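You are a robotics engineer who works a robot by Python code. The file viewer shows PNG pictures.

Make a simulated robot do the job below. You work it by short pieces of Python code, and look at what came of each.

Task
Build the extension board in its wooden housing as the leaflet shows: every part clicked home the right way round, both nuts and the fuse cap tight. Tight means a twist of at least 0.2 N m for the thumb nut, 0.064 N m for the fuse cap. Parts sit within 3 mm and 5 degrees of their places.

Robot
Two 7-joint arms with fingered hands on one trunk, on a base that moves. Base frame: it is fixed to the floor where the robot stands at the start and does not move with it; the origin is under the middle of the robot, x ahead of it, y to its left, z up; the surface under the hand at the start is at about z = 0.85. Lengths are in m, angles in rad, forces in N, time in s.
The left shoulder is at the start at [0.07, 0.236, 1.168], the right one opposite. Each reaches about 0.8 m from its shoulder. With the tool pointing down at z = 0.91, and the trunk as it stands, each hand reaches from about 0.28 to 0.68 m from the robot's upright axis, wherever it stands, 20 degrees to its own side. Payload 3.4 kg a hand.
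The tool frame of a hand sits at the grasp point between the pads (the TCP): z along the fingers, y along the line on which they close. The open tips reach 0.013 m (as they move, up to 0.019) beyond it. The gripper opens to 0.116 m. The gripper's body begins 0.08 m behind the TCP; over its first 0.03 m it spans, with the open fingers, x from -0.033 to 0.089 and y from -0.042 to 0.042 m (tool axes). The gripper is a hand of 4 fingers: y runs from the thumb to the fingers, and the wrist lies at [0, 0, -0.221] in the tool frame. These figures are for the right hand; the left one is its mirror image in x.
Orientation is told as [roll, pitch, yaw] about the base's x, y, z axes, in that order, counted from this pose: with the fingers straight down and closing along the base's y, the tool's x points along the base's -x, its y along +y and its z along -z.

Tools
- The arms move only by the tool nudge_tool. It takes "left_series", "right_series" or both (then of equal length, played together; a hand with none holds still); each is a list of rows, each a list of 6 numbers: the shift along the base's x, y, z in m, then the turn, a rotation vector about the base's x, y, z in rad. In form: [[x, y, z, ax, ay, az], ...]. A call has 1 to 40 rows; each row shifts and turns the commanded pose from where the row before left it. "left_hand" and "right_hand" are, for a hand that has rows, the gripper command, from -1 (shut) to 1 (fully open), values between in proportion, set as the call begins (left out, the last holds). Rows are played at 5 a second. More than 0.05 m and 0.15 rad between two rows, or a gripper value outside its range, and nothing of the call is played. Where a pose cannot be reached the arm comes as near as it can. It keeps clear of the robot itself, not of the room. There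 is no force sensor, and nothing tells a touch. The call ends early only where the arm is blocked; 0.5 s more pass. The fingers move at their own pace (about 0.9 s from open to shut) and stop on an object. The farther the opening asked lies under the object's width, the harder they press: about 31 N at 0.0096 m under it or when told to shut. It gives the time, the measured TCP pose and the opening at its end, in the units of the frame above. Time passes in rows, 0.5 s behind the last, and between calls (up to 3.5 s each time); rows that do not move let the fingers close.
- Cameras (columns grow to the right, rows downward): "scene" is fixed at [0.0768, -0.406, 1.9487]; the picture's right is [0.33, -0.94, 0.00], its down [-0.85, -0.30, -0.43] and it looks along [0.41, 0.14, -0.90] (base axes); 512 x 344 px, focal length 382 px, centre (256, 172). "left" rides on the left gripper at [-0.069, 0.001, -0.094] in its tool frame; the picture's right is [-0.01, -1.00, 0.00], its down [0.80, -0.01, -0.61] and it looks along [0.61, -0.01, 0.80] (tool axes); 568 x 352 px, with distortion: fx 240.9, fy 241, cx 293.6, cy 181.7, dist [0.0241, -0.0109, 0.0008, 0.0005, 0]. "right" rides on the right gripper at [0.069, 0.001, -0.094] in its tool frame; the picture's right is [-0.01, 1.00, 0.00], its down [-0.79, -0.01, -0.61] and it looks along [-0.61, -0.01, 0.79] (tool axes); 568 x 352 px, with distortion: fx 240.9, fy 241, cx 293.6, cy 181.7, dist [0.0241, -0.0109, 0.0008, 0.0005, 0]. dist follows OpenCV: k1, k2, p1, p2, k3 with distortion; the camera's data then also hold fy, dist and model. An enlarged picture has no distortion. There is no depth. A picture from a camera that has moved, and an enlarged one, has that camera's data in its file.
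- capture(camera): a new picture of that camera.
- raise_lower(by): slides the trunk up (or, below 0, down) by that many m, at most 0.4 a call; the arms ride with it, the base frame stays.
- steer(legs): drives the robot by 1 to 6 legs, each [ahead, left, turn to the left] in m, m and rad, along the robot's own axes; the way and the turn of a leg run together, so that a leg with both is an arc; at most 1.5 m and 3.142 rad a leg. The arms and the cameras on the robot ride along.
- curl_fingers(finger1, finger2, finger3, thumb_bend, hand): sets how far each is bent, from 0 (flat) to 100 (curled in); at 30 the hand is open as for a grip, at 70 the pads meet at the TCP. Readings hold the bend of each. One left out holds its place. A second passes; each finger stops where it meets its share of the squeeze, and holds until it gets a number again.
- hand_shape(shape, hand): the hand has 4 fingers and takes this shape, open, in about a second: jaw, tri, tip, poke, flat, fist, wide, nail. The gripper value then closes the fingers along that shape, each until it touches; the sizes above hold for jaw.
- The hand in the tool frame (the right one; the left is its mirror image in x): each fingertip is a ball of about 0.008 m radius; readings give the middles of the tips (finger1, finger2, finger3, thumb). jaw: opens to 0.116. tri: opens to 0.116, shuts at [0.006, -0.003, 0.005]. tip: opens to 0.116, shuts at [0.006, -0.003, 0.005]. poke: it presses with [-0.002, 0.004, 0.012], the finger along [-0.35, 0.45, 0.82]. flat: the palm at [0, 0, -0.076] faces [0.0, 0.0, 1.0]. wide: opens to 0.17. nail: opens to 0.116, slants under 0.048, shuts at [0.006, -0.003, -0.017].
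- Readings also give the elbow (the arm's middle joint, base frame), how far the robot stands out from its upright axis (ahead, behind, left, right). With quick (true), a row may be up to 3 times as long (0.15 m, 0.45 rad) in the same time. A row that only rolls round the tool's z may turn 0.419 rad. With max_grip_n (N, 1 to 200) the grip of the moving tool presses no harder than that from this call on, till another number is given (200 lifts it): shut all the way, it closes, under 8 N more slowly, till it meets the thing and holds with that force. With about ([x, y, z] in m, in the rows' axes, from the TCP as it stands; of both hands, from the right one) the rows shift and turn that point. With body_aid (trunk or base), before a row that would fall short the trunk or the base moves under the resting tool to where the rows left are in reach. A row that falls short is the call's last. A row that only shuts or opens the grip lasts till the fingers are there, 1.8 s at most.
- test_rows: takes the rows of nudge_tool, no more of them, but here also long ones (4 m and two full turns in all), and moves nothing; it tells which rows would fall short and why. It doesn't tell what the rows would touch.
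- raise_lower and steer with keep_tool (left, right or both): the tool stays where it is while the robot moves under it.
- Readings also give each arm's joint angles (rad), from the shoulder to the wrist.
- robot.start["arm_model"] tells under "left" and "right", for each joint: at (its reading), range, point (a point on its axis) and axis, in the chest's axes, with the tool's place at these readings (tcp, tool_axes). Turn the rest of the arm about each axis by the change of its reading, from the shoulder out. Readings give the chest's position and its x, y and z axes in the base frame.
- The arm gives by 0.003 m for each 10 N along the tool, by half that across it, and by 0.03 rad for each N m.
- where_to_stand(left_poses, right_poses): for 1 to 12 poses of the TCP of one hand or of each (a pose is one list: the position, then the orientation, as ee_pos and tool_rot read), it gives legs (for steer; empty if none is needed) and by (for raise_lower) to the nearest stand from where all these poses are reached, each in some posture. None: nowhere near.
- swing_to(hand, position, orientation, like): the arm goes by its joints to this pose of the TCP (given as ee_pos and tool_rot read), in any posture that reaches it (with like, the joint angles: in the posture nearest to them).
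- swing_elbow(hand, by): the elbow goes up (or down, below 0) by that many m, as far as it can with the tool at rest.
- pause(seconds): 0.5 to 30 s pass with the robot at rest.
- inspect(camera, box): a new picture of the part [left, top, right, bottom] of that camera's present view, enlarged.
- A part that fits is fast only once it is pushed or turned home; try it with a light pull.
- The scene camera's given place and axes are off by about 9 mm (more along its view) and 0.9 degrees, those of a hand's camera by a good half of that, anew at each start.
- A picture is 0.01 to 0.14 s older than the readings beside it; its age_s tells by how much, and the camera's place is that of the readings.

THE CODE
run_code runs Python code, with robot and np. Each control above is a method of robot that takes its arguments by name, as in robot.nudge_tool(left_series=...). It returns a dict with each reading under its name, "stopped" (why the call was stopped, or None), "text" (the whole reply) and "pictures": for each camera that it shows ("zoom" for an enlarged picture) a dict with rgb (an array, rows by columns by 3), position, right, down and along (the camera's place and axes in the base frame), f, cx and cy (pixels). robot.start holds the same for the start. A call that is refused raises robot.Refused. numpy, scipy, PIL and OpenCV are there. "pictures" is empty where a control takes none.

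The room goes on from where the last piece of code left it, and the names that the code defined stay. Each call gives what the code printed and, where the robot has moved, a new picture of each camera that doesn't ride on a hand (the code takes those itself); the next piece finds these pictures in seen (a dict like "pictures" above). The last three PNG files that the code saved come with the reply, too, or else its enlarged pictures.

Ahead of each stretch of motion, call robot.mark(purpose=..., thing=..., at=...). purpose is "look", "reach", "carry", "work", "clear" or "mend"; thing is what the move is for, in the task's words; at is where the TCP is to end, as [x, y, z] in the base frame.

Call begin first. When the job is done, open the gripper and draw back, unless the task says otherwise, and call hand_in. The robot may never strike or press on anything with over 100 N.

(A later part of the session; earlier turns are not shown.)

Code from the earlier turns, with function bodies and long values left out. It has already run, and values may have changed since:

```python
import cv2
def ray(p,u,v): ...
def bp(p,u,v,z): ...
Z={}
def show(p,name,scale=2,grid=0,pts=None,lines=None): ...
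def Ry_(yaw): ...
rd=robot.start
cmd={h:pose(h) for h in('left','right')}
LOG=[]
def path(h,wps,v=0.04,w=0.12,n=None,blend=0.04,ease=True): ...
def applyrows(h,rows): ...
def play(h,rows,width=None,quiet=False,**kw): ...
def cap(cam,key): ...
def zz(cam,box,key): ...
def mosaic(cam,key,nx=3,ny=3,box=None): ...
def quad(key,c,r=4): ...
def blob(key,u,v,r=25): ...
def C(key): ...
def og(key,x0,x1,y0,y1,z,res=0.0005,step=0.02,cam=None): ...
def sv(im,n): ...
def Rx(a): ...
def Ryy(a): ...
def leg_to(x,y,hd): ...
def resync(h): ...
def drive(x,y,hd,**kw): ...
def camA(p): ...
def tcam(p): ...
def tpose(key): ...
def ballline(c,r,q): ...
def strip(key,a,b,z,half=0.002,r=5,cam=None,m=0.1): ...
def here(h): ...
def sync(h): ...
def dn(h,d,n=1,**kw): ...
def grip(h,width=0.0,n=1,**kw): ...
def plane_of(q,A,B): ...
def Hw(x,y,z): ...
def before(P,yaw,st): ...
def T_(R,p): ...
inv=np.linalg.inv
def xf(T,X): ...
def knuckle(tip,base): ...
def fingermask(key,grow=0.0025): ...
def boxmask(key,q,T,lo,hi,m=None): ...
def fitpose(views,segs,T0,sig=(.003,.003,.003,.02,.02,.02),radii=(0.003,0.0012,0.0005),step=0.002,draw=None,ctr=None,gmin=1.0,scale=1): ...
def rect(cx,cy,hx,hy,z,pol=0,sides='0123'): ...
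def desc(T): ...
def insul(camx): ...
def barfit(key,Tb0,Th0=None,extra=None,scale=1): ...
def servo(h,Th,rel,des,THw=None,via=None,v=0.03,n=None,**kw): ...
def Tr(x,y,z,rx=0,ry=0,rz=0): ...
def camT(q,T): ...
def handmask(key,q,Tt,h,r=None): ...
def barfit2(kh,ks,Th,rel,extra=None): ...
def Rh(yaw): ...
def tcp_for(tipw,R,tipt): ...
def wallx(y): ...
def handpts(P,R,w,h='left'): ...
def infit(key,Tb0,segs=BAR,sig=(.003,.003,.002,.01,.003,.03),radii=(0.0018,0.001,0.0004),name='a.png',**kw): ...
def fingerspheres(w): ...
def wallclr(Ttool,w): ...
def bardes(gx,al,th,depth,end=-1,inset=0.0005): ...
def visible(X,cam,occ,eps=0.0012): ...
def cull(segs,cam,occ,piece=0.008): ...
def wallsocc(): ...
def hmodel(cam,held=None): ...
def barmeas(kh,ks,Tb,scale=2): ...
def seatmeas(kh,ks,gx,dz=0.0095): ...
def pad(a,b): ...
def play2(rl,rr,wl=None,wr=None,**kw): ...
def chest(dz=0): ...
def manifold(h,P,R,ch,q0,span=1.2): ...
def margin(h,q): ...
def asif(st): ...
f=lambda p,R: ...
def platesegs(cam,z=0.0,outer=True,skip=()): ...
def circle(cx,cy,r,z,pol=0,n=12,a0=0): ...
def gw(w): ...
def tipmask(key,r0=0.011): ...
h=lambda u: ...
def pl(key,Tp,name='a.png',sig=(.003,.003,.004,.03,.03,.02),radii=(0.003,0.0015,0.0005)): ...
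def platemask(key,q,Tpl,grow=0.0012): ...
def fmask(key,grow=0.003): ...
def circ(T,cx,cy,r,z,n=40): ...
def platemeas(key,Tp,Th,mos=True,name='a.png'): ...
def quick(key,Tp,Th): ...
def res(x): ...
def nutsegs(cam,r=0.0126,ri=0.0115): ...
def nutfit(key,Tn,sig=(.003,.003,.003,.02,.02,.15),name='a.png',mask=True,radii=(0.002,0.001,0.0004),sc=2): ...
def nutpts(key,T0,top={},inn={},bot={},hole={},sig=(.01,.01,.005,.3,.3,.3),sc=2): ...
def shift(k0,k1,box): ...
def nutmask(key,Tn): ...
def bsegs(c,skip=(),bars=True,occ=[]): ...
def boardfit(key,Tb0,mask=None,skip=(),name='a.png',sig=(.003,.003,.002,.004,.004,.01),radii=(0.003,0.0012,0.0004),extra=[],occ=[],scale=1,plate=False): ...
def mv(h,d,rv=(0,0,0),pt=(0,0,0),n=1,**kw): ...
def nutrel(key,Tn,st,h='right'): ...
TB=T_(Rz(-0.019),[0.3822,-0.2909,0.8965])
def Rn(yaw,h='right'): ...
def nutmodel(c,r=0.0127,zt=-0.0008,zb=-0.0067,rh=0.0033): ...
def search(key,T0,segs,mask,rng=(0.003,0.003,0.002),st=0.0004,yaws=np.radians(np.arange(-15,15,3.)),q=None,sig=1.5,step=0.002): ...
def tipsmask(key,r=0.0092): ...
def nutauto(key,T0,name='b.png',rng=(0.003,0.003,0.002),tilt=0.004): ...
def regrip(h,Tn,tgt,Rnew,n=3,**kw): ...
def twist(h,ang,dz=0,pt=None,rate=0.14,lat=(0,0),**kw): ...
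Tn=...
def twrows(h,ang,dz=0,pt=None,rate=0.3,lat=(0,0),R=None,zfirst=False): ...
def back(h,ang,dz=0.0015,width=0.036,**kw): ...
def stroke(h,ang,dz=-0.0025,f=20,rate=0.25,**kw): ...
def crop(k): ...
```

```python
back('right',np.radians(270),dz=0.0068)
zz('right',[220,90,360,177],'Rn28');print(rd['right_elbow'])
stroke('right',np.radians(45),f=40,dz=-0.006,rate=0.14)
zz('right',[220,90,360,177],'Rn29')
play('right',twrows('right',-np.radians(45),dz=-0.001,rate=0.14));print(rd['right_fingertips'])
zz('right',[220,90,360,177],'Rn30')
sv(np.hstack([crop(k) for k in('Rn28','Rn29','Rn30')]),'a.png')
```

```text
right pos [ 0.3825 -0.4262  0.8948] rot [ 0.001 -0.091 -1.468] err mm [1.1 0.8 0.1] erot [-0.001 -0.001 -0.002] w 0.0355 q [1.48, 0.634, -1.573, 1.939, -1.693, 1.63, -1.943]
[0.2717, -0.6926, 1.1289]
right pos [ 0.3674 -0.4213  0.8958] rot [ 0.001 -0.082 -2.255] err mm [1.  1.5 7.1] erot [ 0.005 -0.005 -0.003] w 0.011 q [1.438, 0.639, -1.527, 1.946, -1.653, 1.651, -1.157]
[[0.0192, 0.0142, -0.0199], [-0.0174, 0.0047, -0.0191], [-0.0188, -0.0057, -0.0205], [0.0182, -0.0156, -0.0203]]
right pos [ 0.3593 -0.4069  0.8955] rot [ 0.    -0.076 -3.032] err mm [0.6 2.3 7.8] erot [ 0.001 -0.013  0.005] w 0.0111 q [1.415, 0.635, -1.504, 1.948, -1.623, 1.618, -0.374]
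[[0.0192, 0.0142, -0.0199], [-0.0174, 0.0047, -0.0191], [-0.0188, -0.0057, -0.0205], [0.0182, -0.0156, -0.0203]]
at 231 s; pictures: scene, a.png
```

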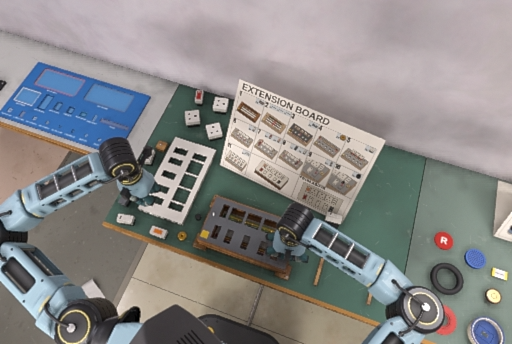

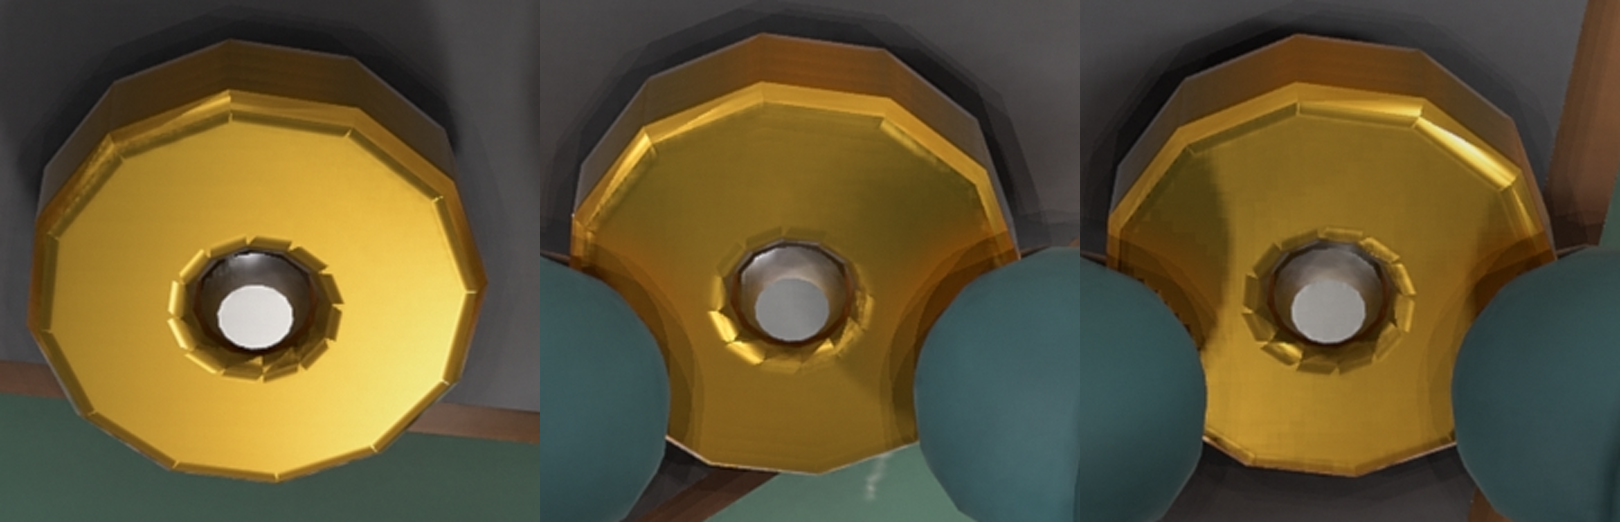

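```python
play('right',twrows('right',-np.radians(45),dz=-0.0005,rate=0.14));print(rd['right_fingertips'])
zz('right',[220,90,360,177],'Rn31')
play('right',twrows('right',-np.radians(45),dz=-0.0,rate=0.14));print(rd['right_fingertips'])
zz('right',[220,90,360,177],'Rn32')
sv(np.hstack([crop(k) for k in('Rn30','Rn31','Rn32')]),'a.png')
```

```text
right pos [ 0.3636 -0.3915  0.895 ] rot [-0.003 -0.077  2.47 ] err mm [0.7 2.6 7.8] erot [-0.005 -0.012  0.009] w 0.0111 q [1.382, 0.625, -1.47, 1.943, -1.648, 1.58, 0.408]
[[0.0192, 0.0142, -0.0199], [-0.0174, 0.0047, -0.0191], [-0.0188, -0.0057, -0.0205], [0.0182, -0.0156, -0.0203]]
right pos [ 0.3773 -0.3828  0.8947] rot [-0.002 -0.076  1.679] err mm [0.7 3.6 7.5] erot [-0.013 -0.003  0.003] w 0.0111 q [1.368, 0.613, -1.457, 1.934, -1.703, 1.55, 1.196]
[[0.0192, 0.0142, -0.0199], [-0.0174, 0.0047, -0.0191], [-0.0188, -0.0057, -0.0205], [0.0182, -0.0156, -0.0203]]
at 235 s; pictures: scene, a.png
```

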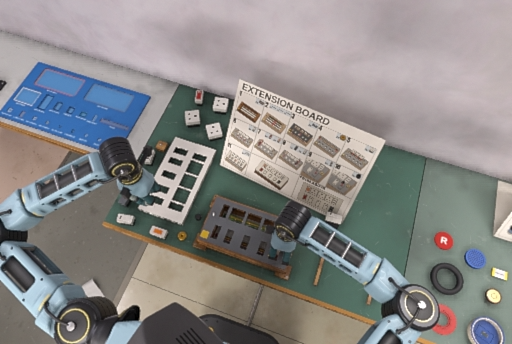

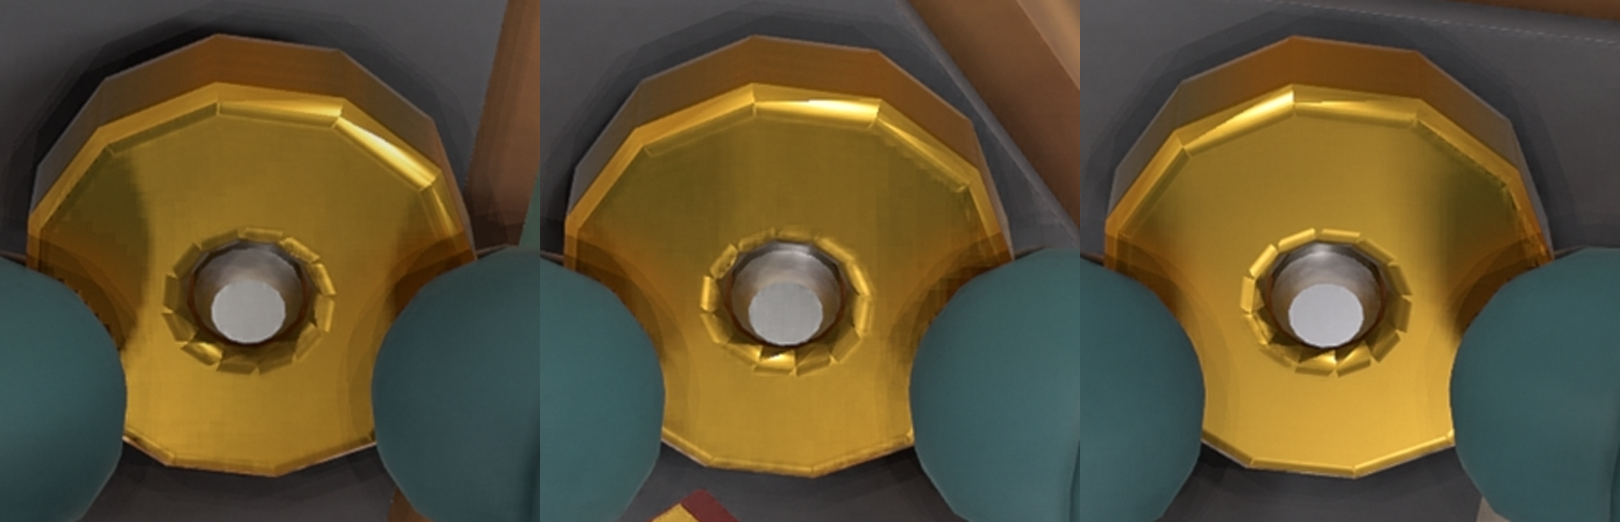

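```python
play('right',twrows('right',-np.radians(46),dz=-0.0003,rate=0.14))
zz('right',[220,90,360,177],'Rn33')
play('right',twrows('right',-np.radians(46),dz=-0.0,rate=0.14));print(rd['right_fingertips'])
zz('right',[220,90,360,177],'Rn34')
sv(np.hstack([crop(k) for k in('Rn32','Rn33','Rn34')]),'a.png')
show(Z['Rn34'],'b.png',2)
mosaic('right','mR74',2,2)
```

```text
right pos [ 0.394  -0.3875  0.8964] rot [-0.005 -0.08   0.87 ] err mm [2.1 3.4 9.5] erot [-0.01   0.002 -0.003] w 0.0111 q [1.337, 0.606, -1.422, 1.92, -1.782, 1.574, 1.986]
right pos [ 0.4033 -0.403   0.8947] rot [ 0.    -0.084  0.078] err mm [3.9 2.  7.8] erot [-0.     0.005  0.008] w 0.0111 q [1.325, 0.611, -1.401, 1.922, -1.831, 1.632, 2.77]
[[0.0192, 0.0142, -0.0199], [-0.0174, 0.0047, -0.0191], [-0.0188, -0.0057, -0.0205], [0.0182, -0.0156, -0.0203]]
at 239 s; pictures: scene, a.png, b.png
```

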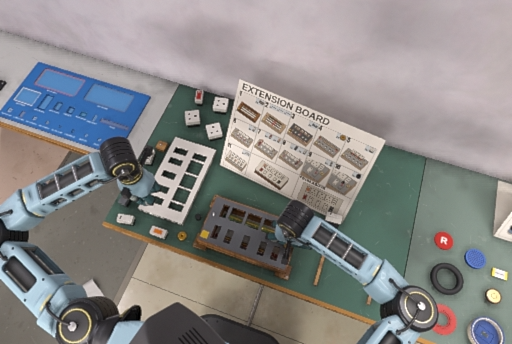

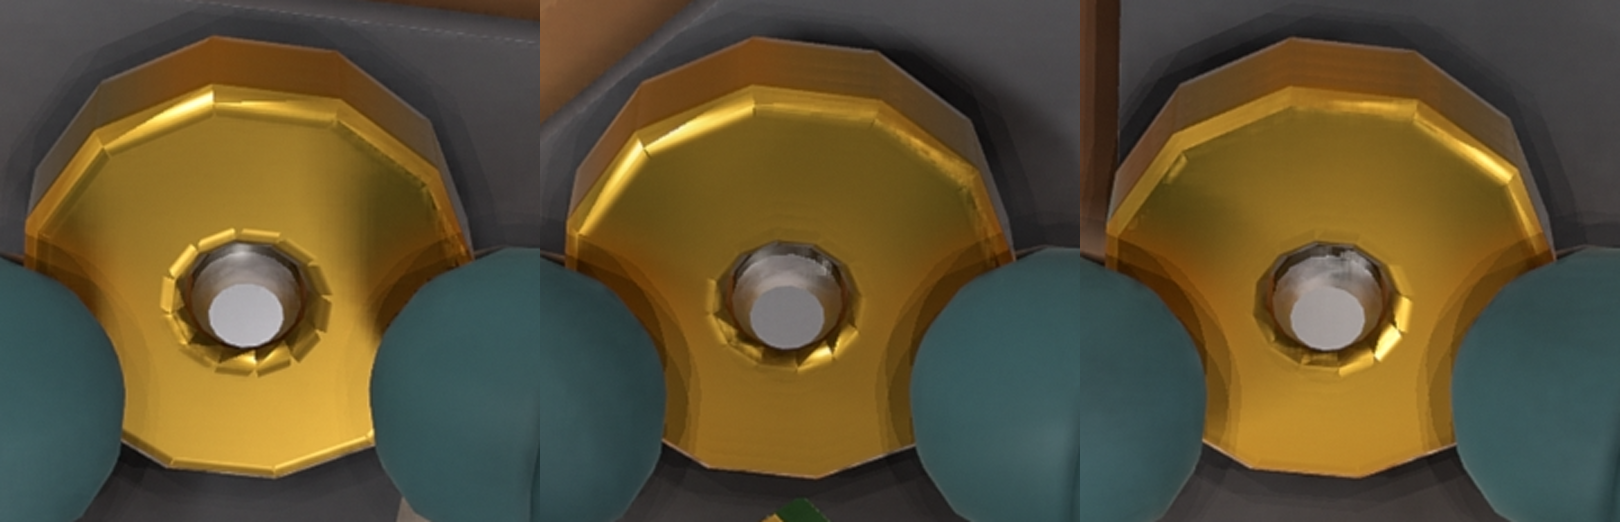

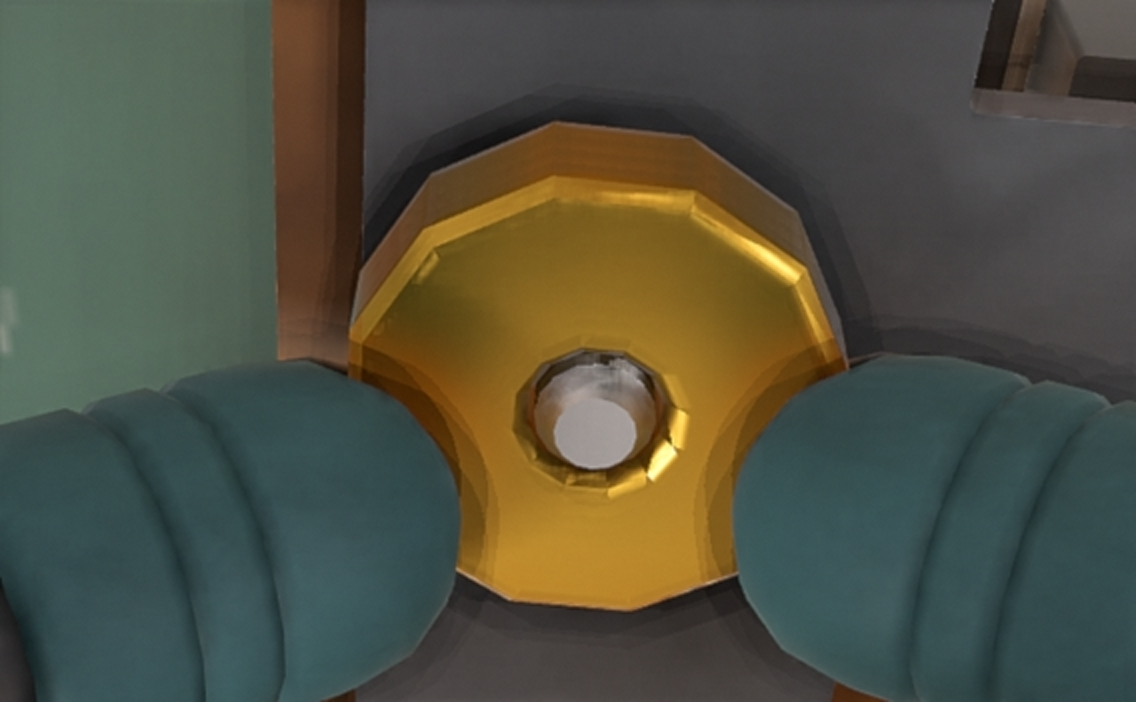

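```python
Tn=nutpts('Rn34',Tn,top={0:(553,176),1:(695,189),2:(807,266),6:(629,611),7:(509,603),10:(350,328),11:(423,229)},inn={1:(690,218),2:(794,285)},bot={0:(557,122),1:(694,137),2:(799,212),11:(432,173),10:(358,270)})
Pt,Rt=tpose('Rn34');q=tcam(Z['mR74']);Tb=inv(T_(Rt,Pt))@TB;dr={}
m=fmask('mR74')|nutmask('mR74',Tn);c=xf(inv(Tb),q['position'])
segs=platesegs(c)
Tb=search('mR74',Tb,segs,m,yaws=[-0.005,0,0.005])
Tb=fitpose([('mR74',q,m)],segs,Tb,sig=(.002,.002,.002,.006,.006,.01),radii=(0.0008,0.0004),draw=dr,ctr=(0,-0.115,0));sv(dr['mR74'],'a.png')
print(desc(inv(Tb)@Tn),desc(T_(Rt,Pt)@Tb))
qq=camT(tcam(Z['Rn34']),Tb);o,d=ray(qq,h(595),h(433));print('stud top',o+d*(0-o[0])/d[0]);o,d=ray(qq,h(597),h(416));print('nut top',o+d*(0-o[0])/d[0])
```

```text
res 0.88 nut top [ 20.23  -0.88 -12.36] axis [-0.07   0.007 -0.998]
  search 1.85 [ 0.6  1.  -0.4] 0
  fit n=82 med=0.028mm inl=1.00 dx=[ 0.4  0.   0.1 -1.6 -0.5 -1.4]
[   1.11 -115.57    9.06] rv [   19.6   -10.5 -2899. ] [ 383.42 -289.9   896.  ] rv [ -1.6  -0.4 -25.4]
stud top [ 0.     -0.1157  0.0118]
nut top [ 0.     -0.1156  0.0103]
at 239 s; pictures: a.png
```

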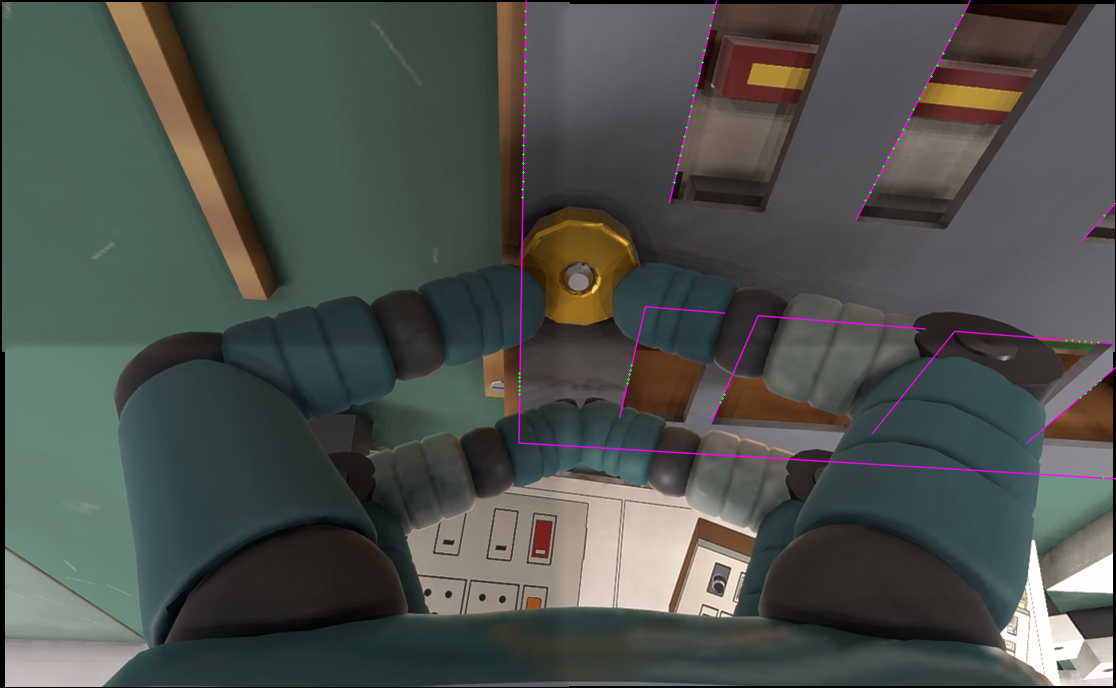

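```python
back('right',np.radians(317),dz=0.007)
zz('right',[220,90,360,177],'Rn35');print(rd['right_elbow'])
stroke('right',np.radians(105),f=40,dz=-0.007,rate=0.2)
zz('right',[220,90,360,177],'Rn36')
play('right',twrows('right',-np.radians(105),dz=-0.0005,rate=0.2),quick=True);print(rd['right_fingertips'])
zz('right',[220,90,360,177],'Rn37')
sv(np.hstack([crop(k) for k in('Rn35','Rn36','Rn37')]),'a.png')
```

```text
right pos [ 0.3971 -0.4202  0.8945] rot [-0.003 -0.086 -0.68 ] err mm [ 2.  -0.8  0.6] erot [-0.     0.005  0.   ] w 0.0347 q [1.494, 0.63, -1.593, 1.929, -1.733, 1.566, -2.73]
[0.2699, -0.6887, 1.1324]
right pos [ 0.3532 -0.4252  0.8942] rot [ 0.004 -0.069 -2.509] err mm [-9.4 -6.2  7.3] erot [ 0.009 -0.019  0.005] w 0.0024 q [1.393, 0.656, -1.503, 1.976, -1.67, 1.648, -0.89]
[[0.0196, 0.0073, -0.0219], [-0.0194, 0.0046, -0.018], [-0.0192, -0.0055, -0.0178], [0.0186, -0.0073, -0.0223]]
right pos [ 0.359  -0.3807  0.892 ] rot [-0.013 -0.075  1.931] err mm [-12.4   7.    5.6] erot [-0.009 -0.017 -0.007] w 0.0003 q [1.351, 0.62, -1.45, 1.967, -1.702, 1.559, 0.97]
[[0.0188, 0.0088, -0.0226], [-0.0194, 0.0046, -0.018], [-0.0187, -0.0039, -0.0174], [0.0175, -0.0011, -0.0237]]
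at 251 s; pictures: scene, a.png
```

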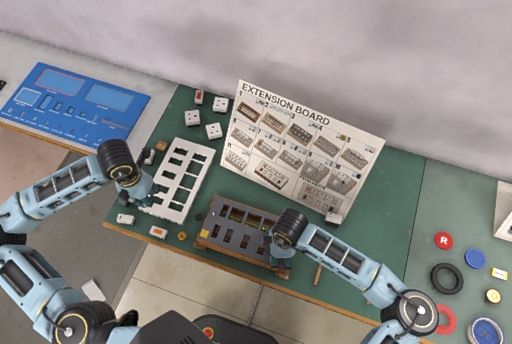

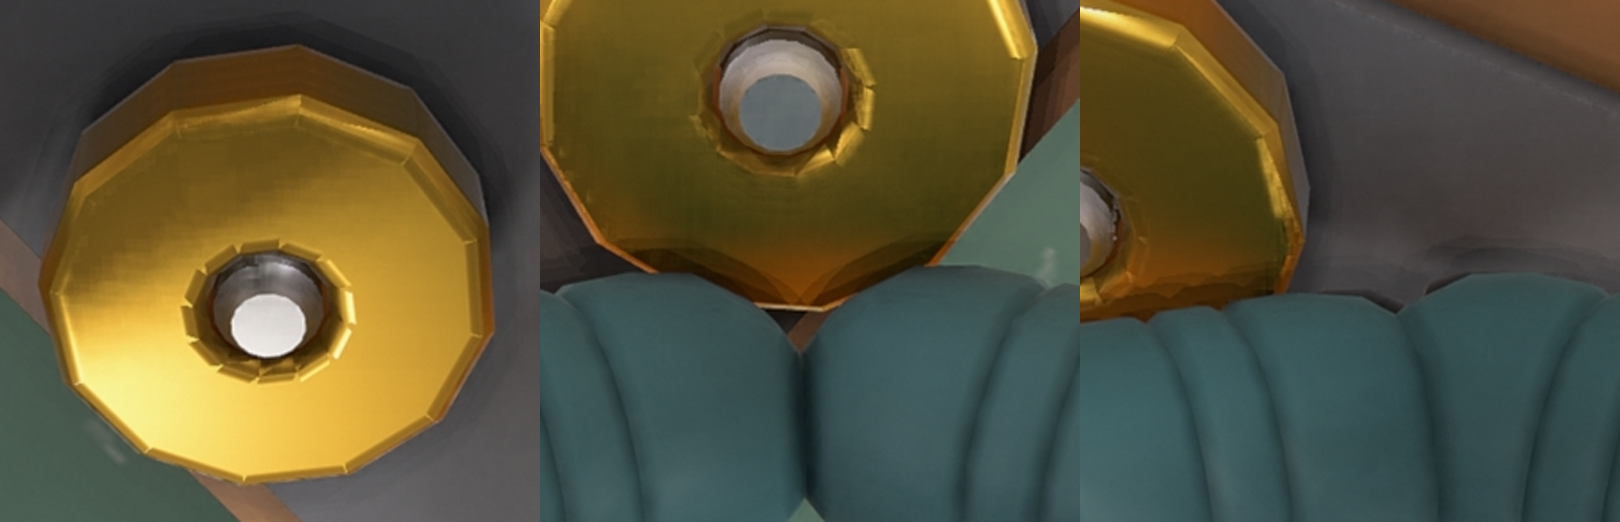

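```python
for l in LOG[-7:]: print(l['time'],l['robot x, y, heading'],l['chest position'],l['left_ee_pos'],l['right_ee_pos'],l['right_tool_rot'],l['stopped'])
print(rd['text'])
cap('right','R75');show(Z['R75'],'a.png',2)
zz('scene',[190,185,320,290],'S75');show(C('S75'),'b.png',2,lines=[xf(TB,[s[0] for s in rect(0,0,0.068,0.128,0)]+[(-0.068,-0.128,0)])])
```

```text
235.2 [-0.0368, -0.3171, -0.0] [-0.0335, -0.315, 1.1507] [0.3573, -0.0083, 1.0063] [0.3773, -0.3828, 0.8947] [-0.002, -0.076, 1.679] None
237.3 [-0.0368, -0.3171, -0.0] [-0.0338, -0.3146, 1.1492] [0.3575, -0.0087, 1.0064] [0.394, -0.3875, 0.8964] [-0.005, -0.08, 0.87] None
239.3 [-0.0368, -0.3172, -0.0] [-0.031, -0.3163, 1.1476] [0.3568, -0.0088, 1.0066] [0.4033, -0.403, 0.8947] [0.0, -0.084, 0.078] None
243.7 [-0.0369, -0.3171, -0.0] [-0.0314, -0.3165, 1.1495] [0.3568, -0.0092, 1.0066] [0.3971, -0.4202, 0.8945] [-0.003, -0.086, -0.68] None
245.2 [-0.0369, -0.3171, -0.0] [-0.0315, -0.3164, 1.1495] [0.3568, -0.0092, 1.0067] [0.397, -0.4202, 0.8947] [-0.004, -0.086, -0.683] None
248.2 [-0.0371, -0.3171, -0.0] [-0.0394, -0.3211, 1.1504] [0.351, -0.013, 1.0106] [0.3532, -0.4252, 0.8942] [0.004, -0.069, -2.509] None
251.1 [-0.0368, -0.317, -0.0] [-0.0413, -0.3117, 1.1458] [0.3504, -0.0101, 1.009] [0.359, -0.3807, 0.892] [-0.013, -0.075, 1.931] None
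time: 251.1
left_ee_pos: [0.3504, -0.0101, 1.009]
left_tool_rot: [-0.001, -0.01, -0.014]
left_width: 0.0002
left_shape: jaw
left_bend: [71.0, 72.0, 71.0, 72.0]
left_fingertips: [[-0.0192, 0.0063, 0.0052], [0.0189, 0.0039, 0.0043], [0.0191, -0.004, 0.0058], [-0.019, -0.0027, 0.0036]]
left_joint angles: [1.765, 1.333, -1.508, 2.1, -1.407, 1.763, -0.799]
left_elbow: [0.1275, 0.1777, 1.164]
right_ee_pos: [0.359, -0.3807, 0.892]
right_tool_rot: [-0.013, -0.075, 1.931]
right_width: 0.0003
right_shape: nail
right_bend: [76.0, 77.0, 77.0, 58.0]
right_fingertips: [[0.0188, 0.0088, -0.0226], [-0.0194, 0.0046, -0.018], [-0.0187, -0.0039, -0.0174], [0.0175, -0.0011, -0.0237]]
right_joint angles: [1.351, 0.62, -1.45, 1.967, -1.702, 1.559, 0.97]
right_elbow: [0.266, -0.6877, 1.0955]
right joints allow a turn about the tool's z of: [2.094, -3.84]
trunk travel left (down, up): [-0.655, 0.285]
robot x, y, heading: [-0.0368, -0.317, -0.0]
stands out: [0.479, 0.264, 0.565, 0.43]
chest position: [-0.0413, -0.3117, 1.1458]
chest axes: [[1.0, -0.0021, 0.0065], [0.0021, 1.0, -0.0035], [-0.0065, 0.0035, 1.0]]
at 251 s; pictures: a.png, b.png
```

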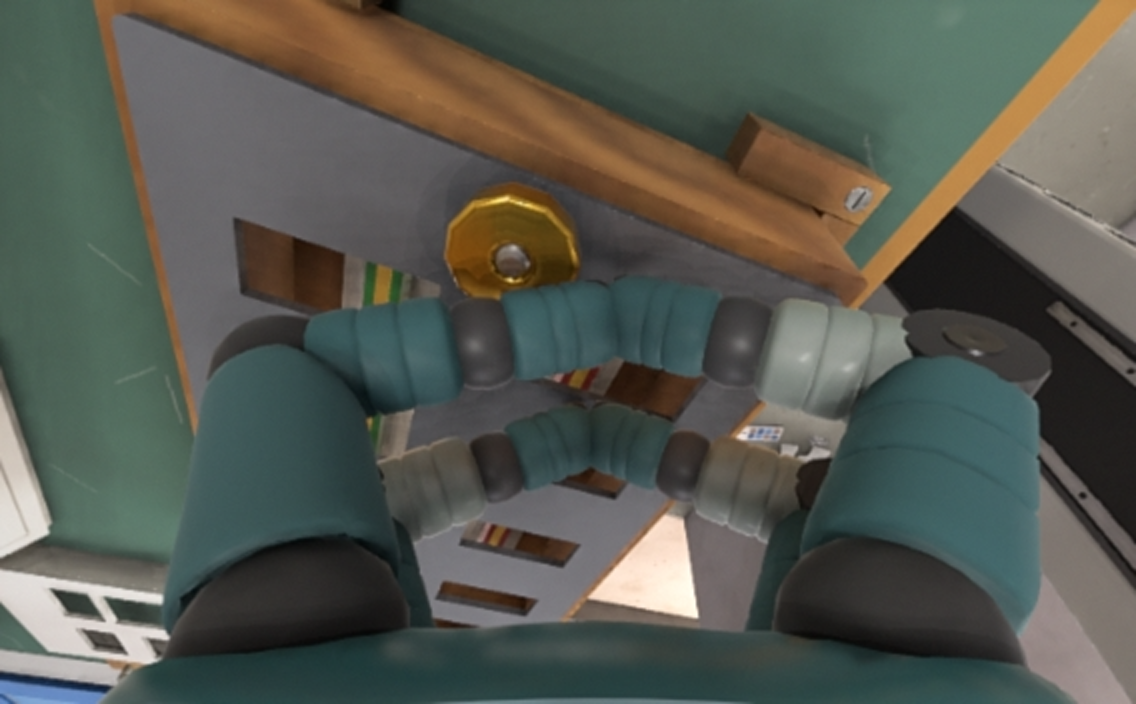

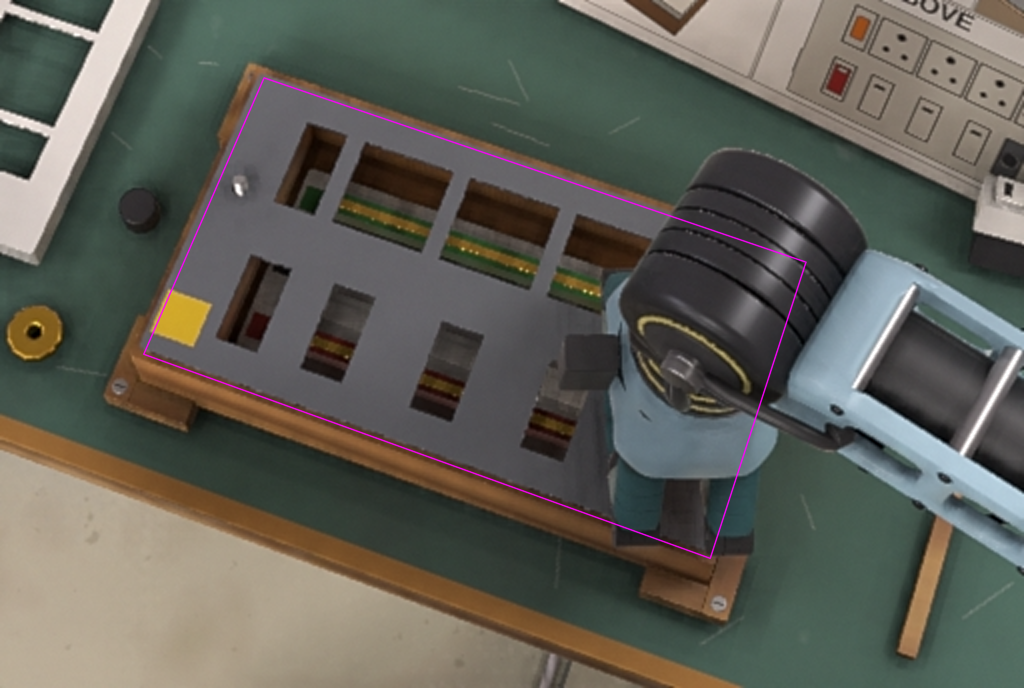

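```python
robot.mark(purpose='mend',thing='right thumb nut',at=[0.372,-0.388,0.905])
play('right',[[-0.006,0.003,0.003,0,0,0],[-0.006,0.003,0.005,0,0,0],[-0.002,0.001,0.006,0,0,0],[0,0,0.006,0,0,0]])
play('right',[[0.002,-0.001,0.002,0,0,0],[0.005,-0.0025,0,0,0,0],[0.005,-0.0025,0,0,0,0],[0.002,-0.001,-0.002,0,0,0]],width=0.034)
print(rd['chest position'],rd['right_fingertips'])
zz('right',[220,70,360,157],'Rn38');show(Z['Rn38'],'a.png',2)
```

```text
right pos [ 0.3596 -0.379   0.9065] rot [ 0.    -0.091  1.937] err mm [2.2 1.7 0.1] erot [ 0.001  0.001 -0.   ] w 0.0003 q [1.372, 0.614, -1.421, 1.986, -1.658, 1.59, 0.986]
right pos [ 0.3716 -0.3865  0.9057] rot [ 0.    -0.091  1.937] err mm [ 0.2  1.2 -0.7] erot [ 0.001  0.001 -0.   ] w 0.0334 q [1.372, 0.621, -1.417, 1.944, -1.655, 1.588, 0.937]
[-0.0318, -0.3169, 1.1458] [[0.0189, 0.0242, -0.0171], [-0.0184, 0.0249, -0.0174], [-0.0192, -0.0247, -0.0167], [0.0179, -0.0242, -0.0175]]
at 254 s; pictures: scene, a.png
```

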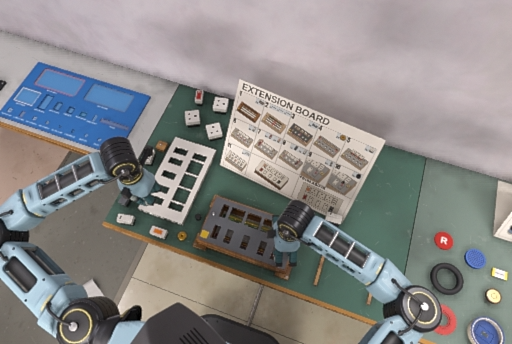

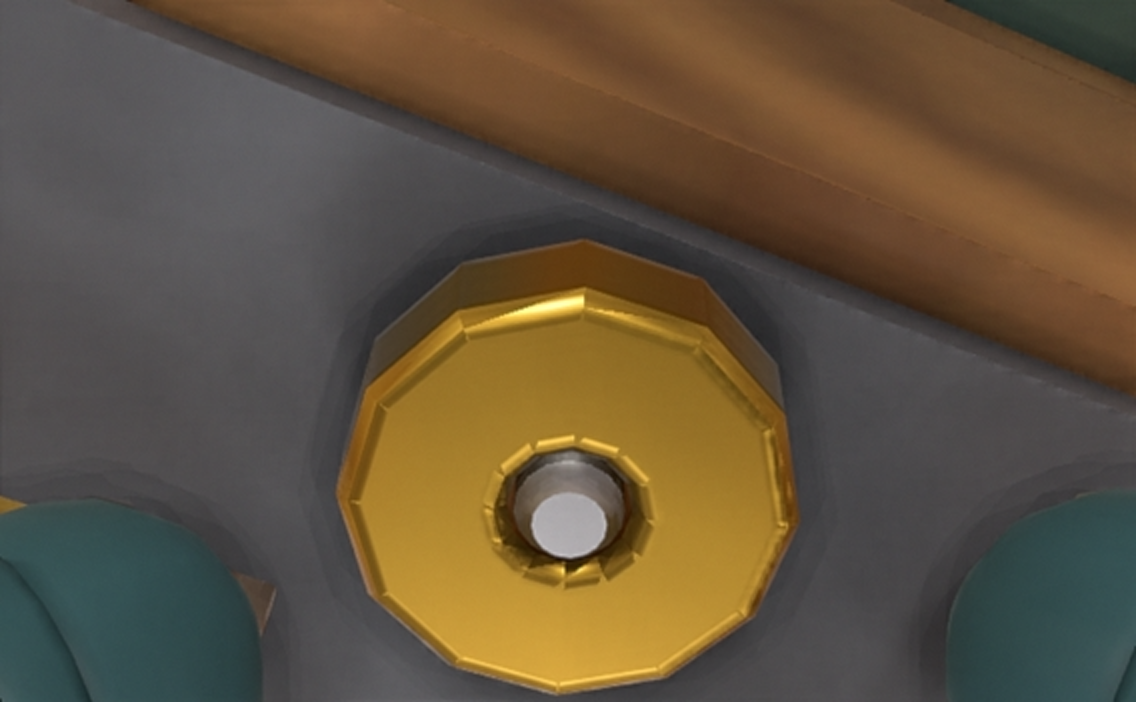

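```python
def proud(key,Tn,uv):
    q=camT(tcam(Z[key]),Tn);o,d=ray(q,h(uv[0]),h(uv[1]));hd=d[:2]/np.linalg.norm(d[:2]);t=-(o[:2]@hd)/(d[:2]@hd);X=o+t*d
    Pt,Rt=tpose(key);Rw=Rt@Tn[:3,:3];print('  proud',np.round(X*1000,2),'world spin',round(np.degrees(np.arctan2(Rw[1,0],Rw[0,0]))%30,1))
def studc(key,u,v): return (blob(key,h(u),h(v),30)+.5)*2-.5
def upT(key,p): 
    Pt,Rt=tpose(key);z=Rt.T@[0,0,1];x=np.cross([0,-1,0],z);x/=np.linalg.norm(x);return T_(np.array([x,np.cross(z,x),z]).T,p)
SG=(.01,.01,.005,.001,.001,.3)
T38=nutpts('Rn38',upT('Rn38',[0.019,-0.002,0]),sig=SG,top={0:(585,287),1:(708,324),2:(785,412),3:(799,525),4:(754,617),5:(664,677),6:(558,695),7:(452,666),8:(369,594),9:(337,494),10:(365,390),11:(458,311)},inn={0:(583,316),1:(696,349),2:(765,431),3:(777,527),4:(739,613),5:(657,667),6:(559,682),7:(461,657),8:(388,592),9:(360,502),10:(386,409),11:(468,338)},bot={0:(585,239),1:(704,277),11:(461,265),10:(374,341)})
proud('Rn38',T38,studc('Rn38',569,524))
T34=nutpts('Rn34',upT('Rn34',[0.02,0,-0.012])@Tr(0,0,0,0,0,0.15),sig=SG,top={0:(553,176),1:(695,189),2:(807,266),6:(629,611),7:(509,603),10:(350,328),11:(423,229)},inn={1:(690,218),2:(794,285)},bot={0:(557,122),1:(694,137),2:(799,212),11:(432,173),10:(358,270)})
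proud('Rn34',T34,studc('Rn34',595,433))
T14=nutpts('Rn14',upT('Rn14',[0.02,0,-0.01]),sig=SG,top={0:(672,177),1:(795,234),2:(861,336),3:(862,455),4:(796,546),5:(693,598),6:(576,602),7:(468,561),8:(390,483),9:(369,373),10:(414,263),11:(529,186)},inn={0:(666,208),1:(777,258),2:(836,349),3:(838,449),4:(783,538),5:(689,586),6:(579,590),7:(478,554),8:(407,480),9:(393,380),10:(438,283),11:(538,215)},bot={0:(668,123),1:(791,179),11:(531,132),10:(421,209)})
proud('Rn14',T14,studc('Rn14',618,383))
show(Z['Rn36'],'a.png',2);show(Z['Rn35'],'b.png',2)
```

```text
res 0.69 nut top [18.27 -2.35 -0.9 ] axis [-0.091  0.001 -0.996]
  proud [-0.    0.05  0.65] world spin 16.9
res 0.95 nut top [ 20.33  -0.88 -12.59] axis [-0.083 -0.001 -0.997]
  proud [0.02 0.13 0.46] world spin 12.6
res 0.98 nut top [ 19.43   0.27 -10.4 ] axis [-0.086 -0.001 -0.996]
  proud [-0.01  0.03 -3.21] world spin 7.3
at 254 s; pictures: a.png, b.png
```

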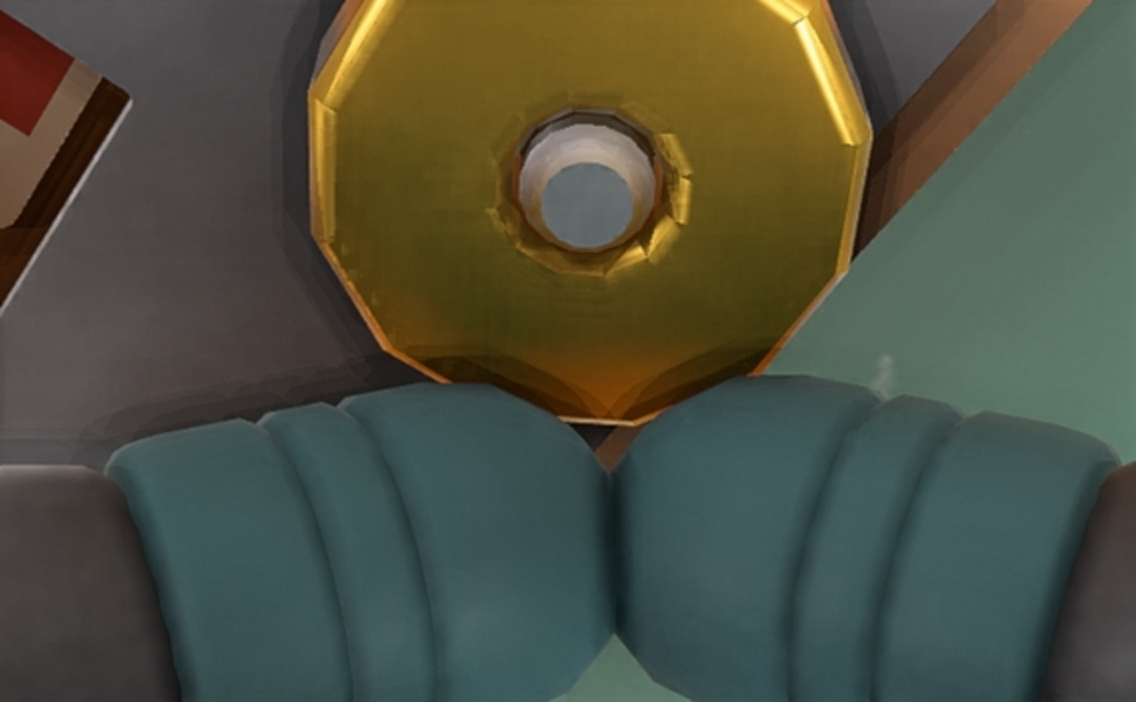

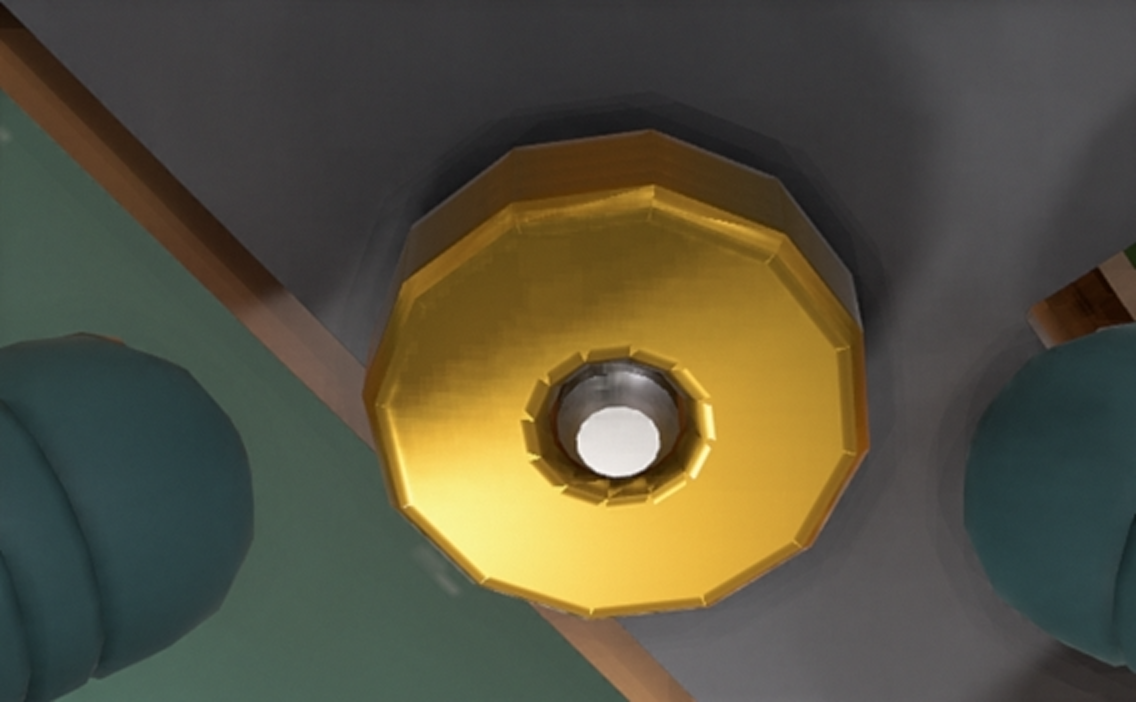

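```python
robot.mark(purpose='work',thing='right thumb nut',at=[0.372,-0.388,0.895])
regrip('right',T38,[0.0196,-0.0003,-0.0112],cmd['right'][1])
zz('right',[220,90,360,177],'Rn39')
sv(crop('Rn39'),'a.png');print(rd['right_fingertips'])
c=studc('Rn39',606,430);print(c)
q=tcam(Z['Rn39']);print(bp(q,h(c[0]),h(c[1]),-0.0118))
```

```text
move [  1.1   2.8 -10.2]
right pos [ 0.3737 -0.3836  0.898 ] rot [ 0.    -0.091  1.937] err mm [1.2 1.3 1.8] erot [ 0.001  0.001 -0.   ] w 0.0334 q [1.36, 0.609, -1.429, 1.93, -1.674, 1.574, 0.935]
[[0.0194, 0.0246, -0.0164], [-0.0184, 0.0249, -0.0174], [-0.0192, -0.0247, -0.0167], [0.0179, -0.0242, -0.0175]]
[619.234  417.3378]
[ 0.0201  0.0003 -0.0118]
at 255 s; pictures: scene, a.png
```

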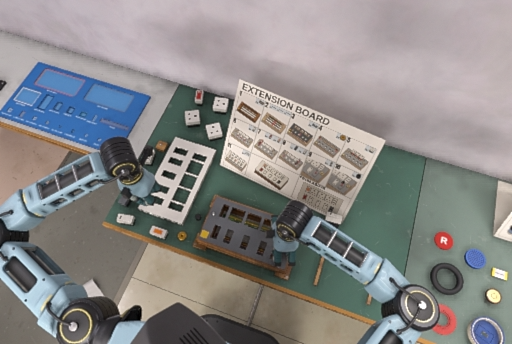

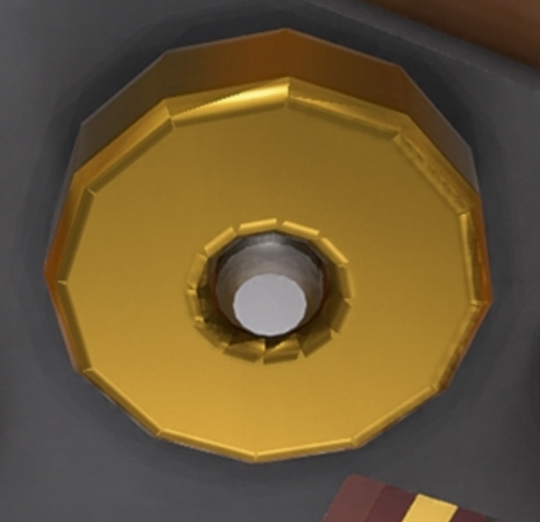

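```python
dn('right',[0,0,-0.003])
grip('right',0.0,max_grip_n=28)
dn('right',[0,0,-0.006],n=2);print(rd['right_fingertips'])
zz('right',[220,90,360,177],'Rn40')
play('right',twrows('right',-np.radians(10),rate=0.06));print(rd['right_fingertips'])
zz('right',[220,90,360,177],'Rn41')
sv(np.vstack([cv2.resize(Z[k]['rgb'],None,fx=1.6,fy=1.6,interpolation=cv2.INTER_CUBIC) for k in('Rn40','Rn41')]),'a.png')
```

```text
right pos [ 0.3726 -0.3842  0.8938] rot [ 0.    -0.091  1.937] err mm [0.1 0.7 0.6] erot [ 0.001  0.001 -0.   ] w 0.0334 q [1.354, 0.613, -1.435, 1.934, -1.681, 1.569, 0.935]
right pos [ 0.3724 -0.384   0.8938] rot [ 0.    -0.091  1.937] err mm [-0.1  0.9  0.6] erot [ 0.001  0.001 -0.   ] w 0.0137 q [1.354, 0.613, -1.435, 1.934, -1.681, 1.569, 0.937]
right pos [ 0.3732 -0.3834  0.8942] rot [-0.005 -0.081  1.941] err mm [0.7 1.5 7. ] erot [-0.006 -0.008  0.003] w 0.0115 q [1.354, 0.607, -1.436, 1.93, -1.688, 1.571, 0.934]
[[0.0194, 0.0154, -0.0202], [-0.0185, 0.0048, -0.0203], [-0.0187, -0.0038, -0.0198], [0.0186, -0.0152, -0.0198]]
right pos [ 0.3762 -0.382   0.8938] rot [-0.007 -0.077  1.784] err mm [0.3 1.9 6.6] erot [-0.011 -0.009  0.021] w 0.0124 q [1.351, 0.606, -1.433, 1.929, -1.705, 1.569, 1.089]
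[[0.0192, 0.0149, -0.0208], [-0.0185, 0.0048, -0.0203], [-0.0187, -0.0038, -0.0198], [0.0186, -0.0152, -0.0198]]
at 259 s; pictures: scene, a.png
```

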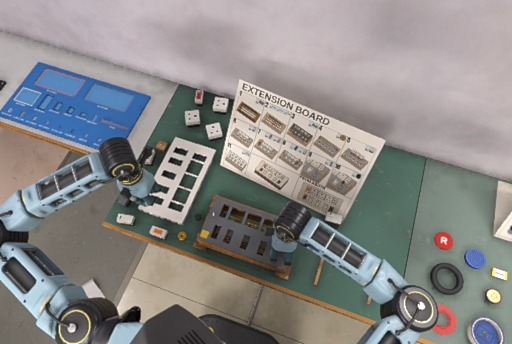

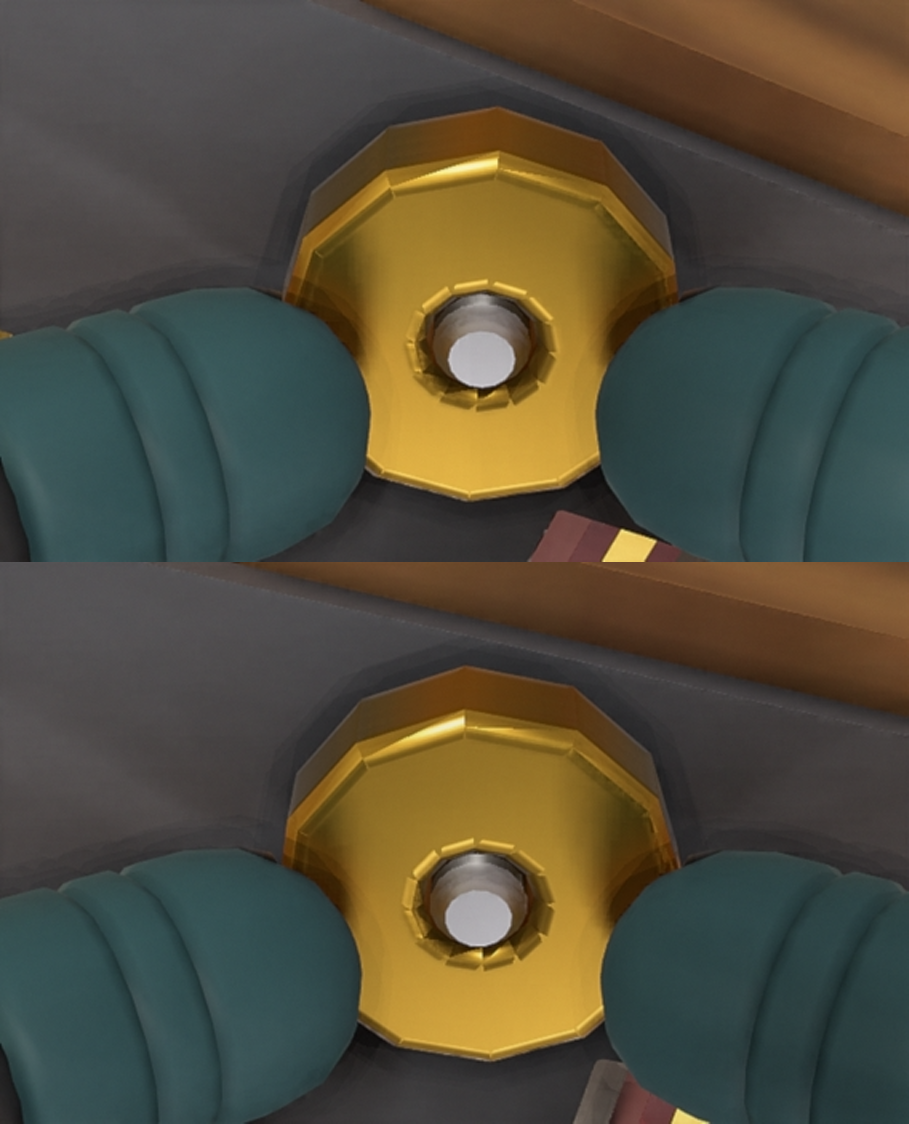

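```python
robot.mark(purpose='clear',thing='right thumb nut',at=[0.39,-0.52,0.97])
play('right',[[0,0,0.004,0,0,0.015],[0,0,0.003,0,0,0]],quiet=True)
p=cmd['right'][0];Rp=Ry_(np.radians(102))
rows=[[0,0,0.001,0,0,0],[0,0,0.003,0,0,0]];applyrows('right',rows);r2=path('right',[(p+[0,0,0.04],None),(np.array([0.39,-0.52,0.97]),Rp)],v=0.035,blend=0.03);cmd['right']=(p,cmd['right'][1])
play('right',rows+r2,width=0.04)
mosaic('left','mL76',2,2,[150,0,520,200]);show(Z['mL76'],'a.png',1)
mosaic('scene','mS76',2,2,[135,190,235,260]);show(Z['mS76'],'b.png',1)
sv(np.hstack([og('mL76',0.27,0.43,-0.18,0.0,0.856,res=0.0003,step=0.01),og('mS76',0.27,0.43,-0.18,0.0,0.856,res=0.0003,step=0.01)]),'c.png')
```

```text
right pos [ 0.3926 -0.5203  0.9719] rot [-0.002  0.001  1.775] err mm [ 2.6 -0.3  1.9] erot [-0.001 -0.002 -0.005] w 0.0387 q [1.468, 0.96, -1.309, 2.005, -1.552, 1.754, 0.833]
at 262 s; pictures: scene, a.png, b.png, c.png
```

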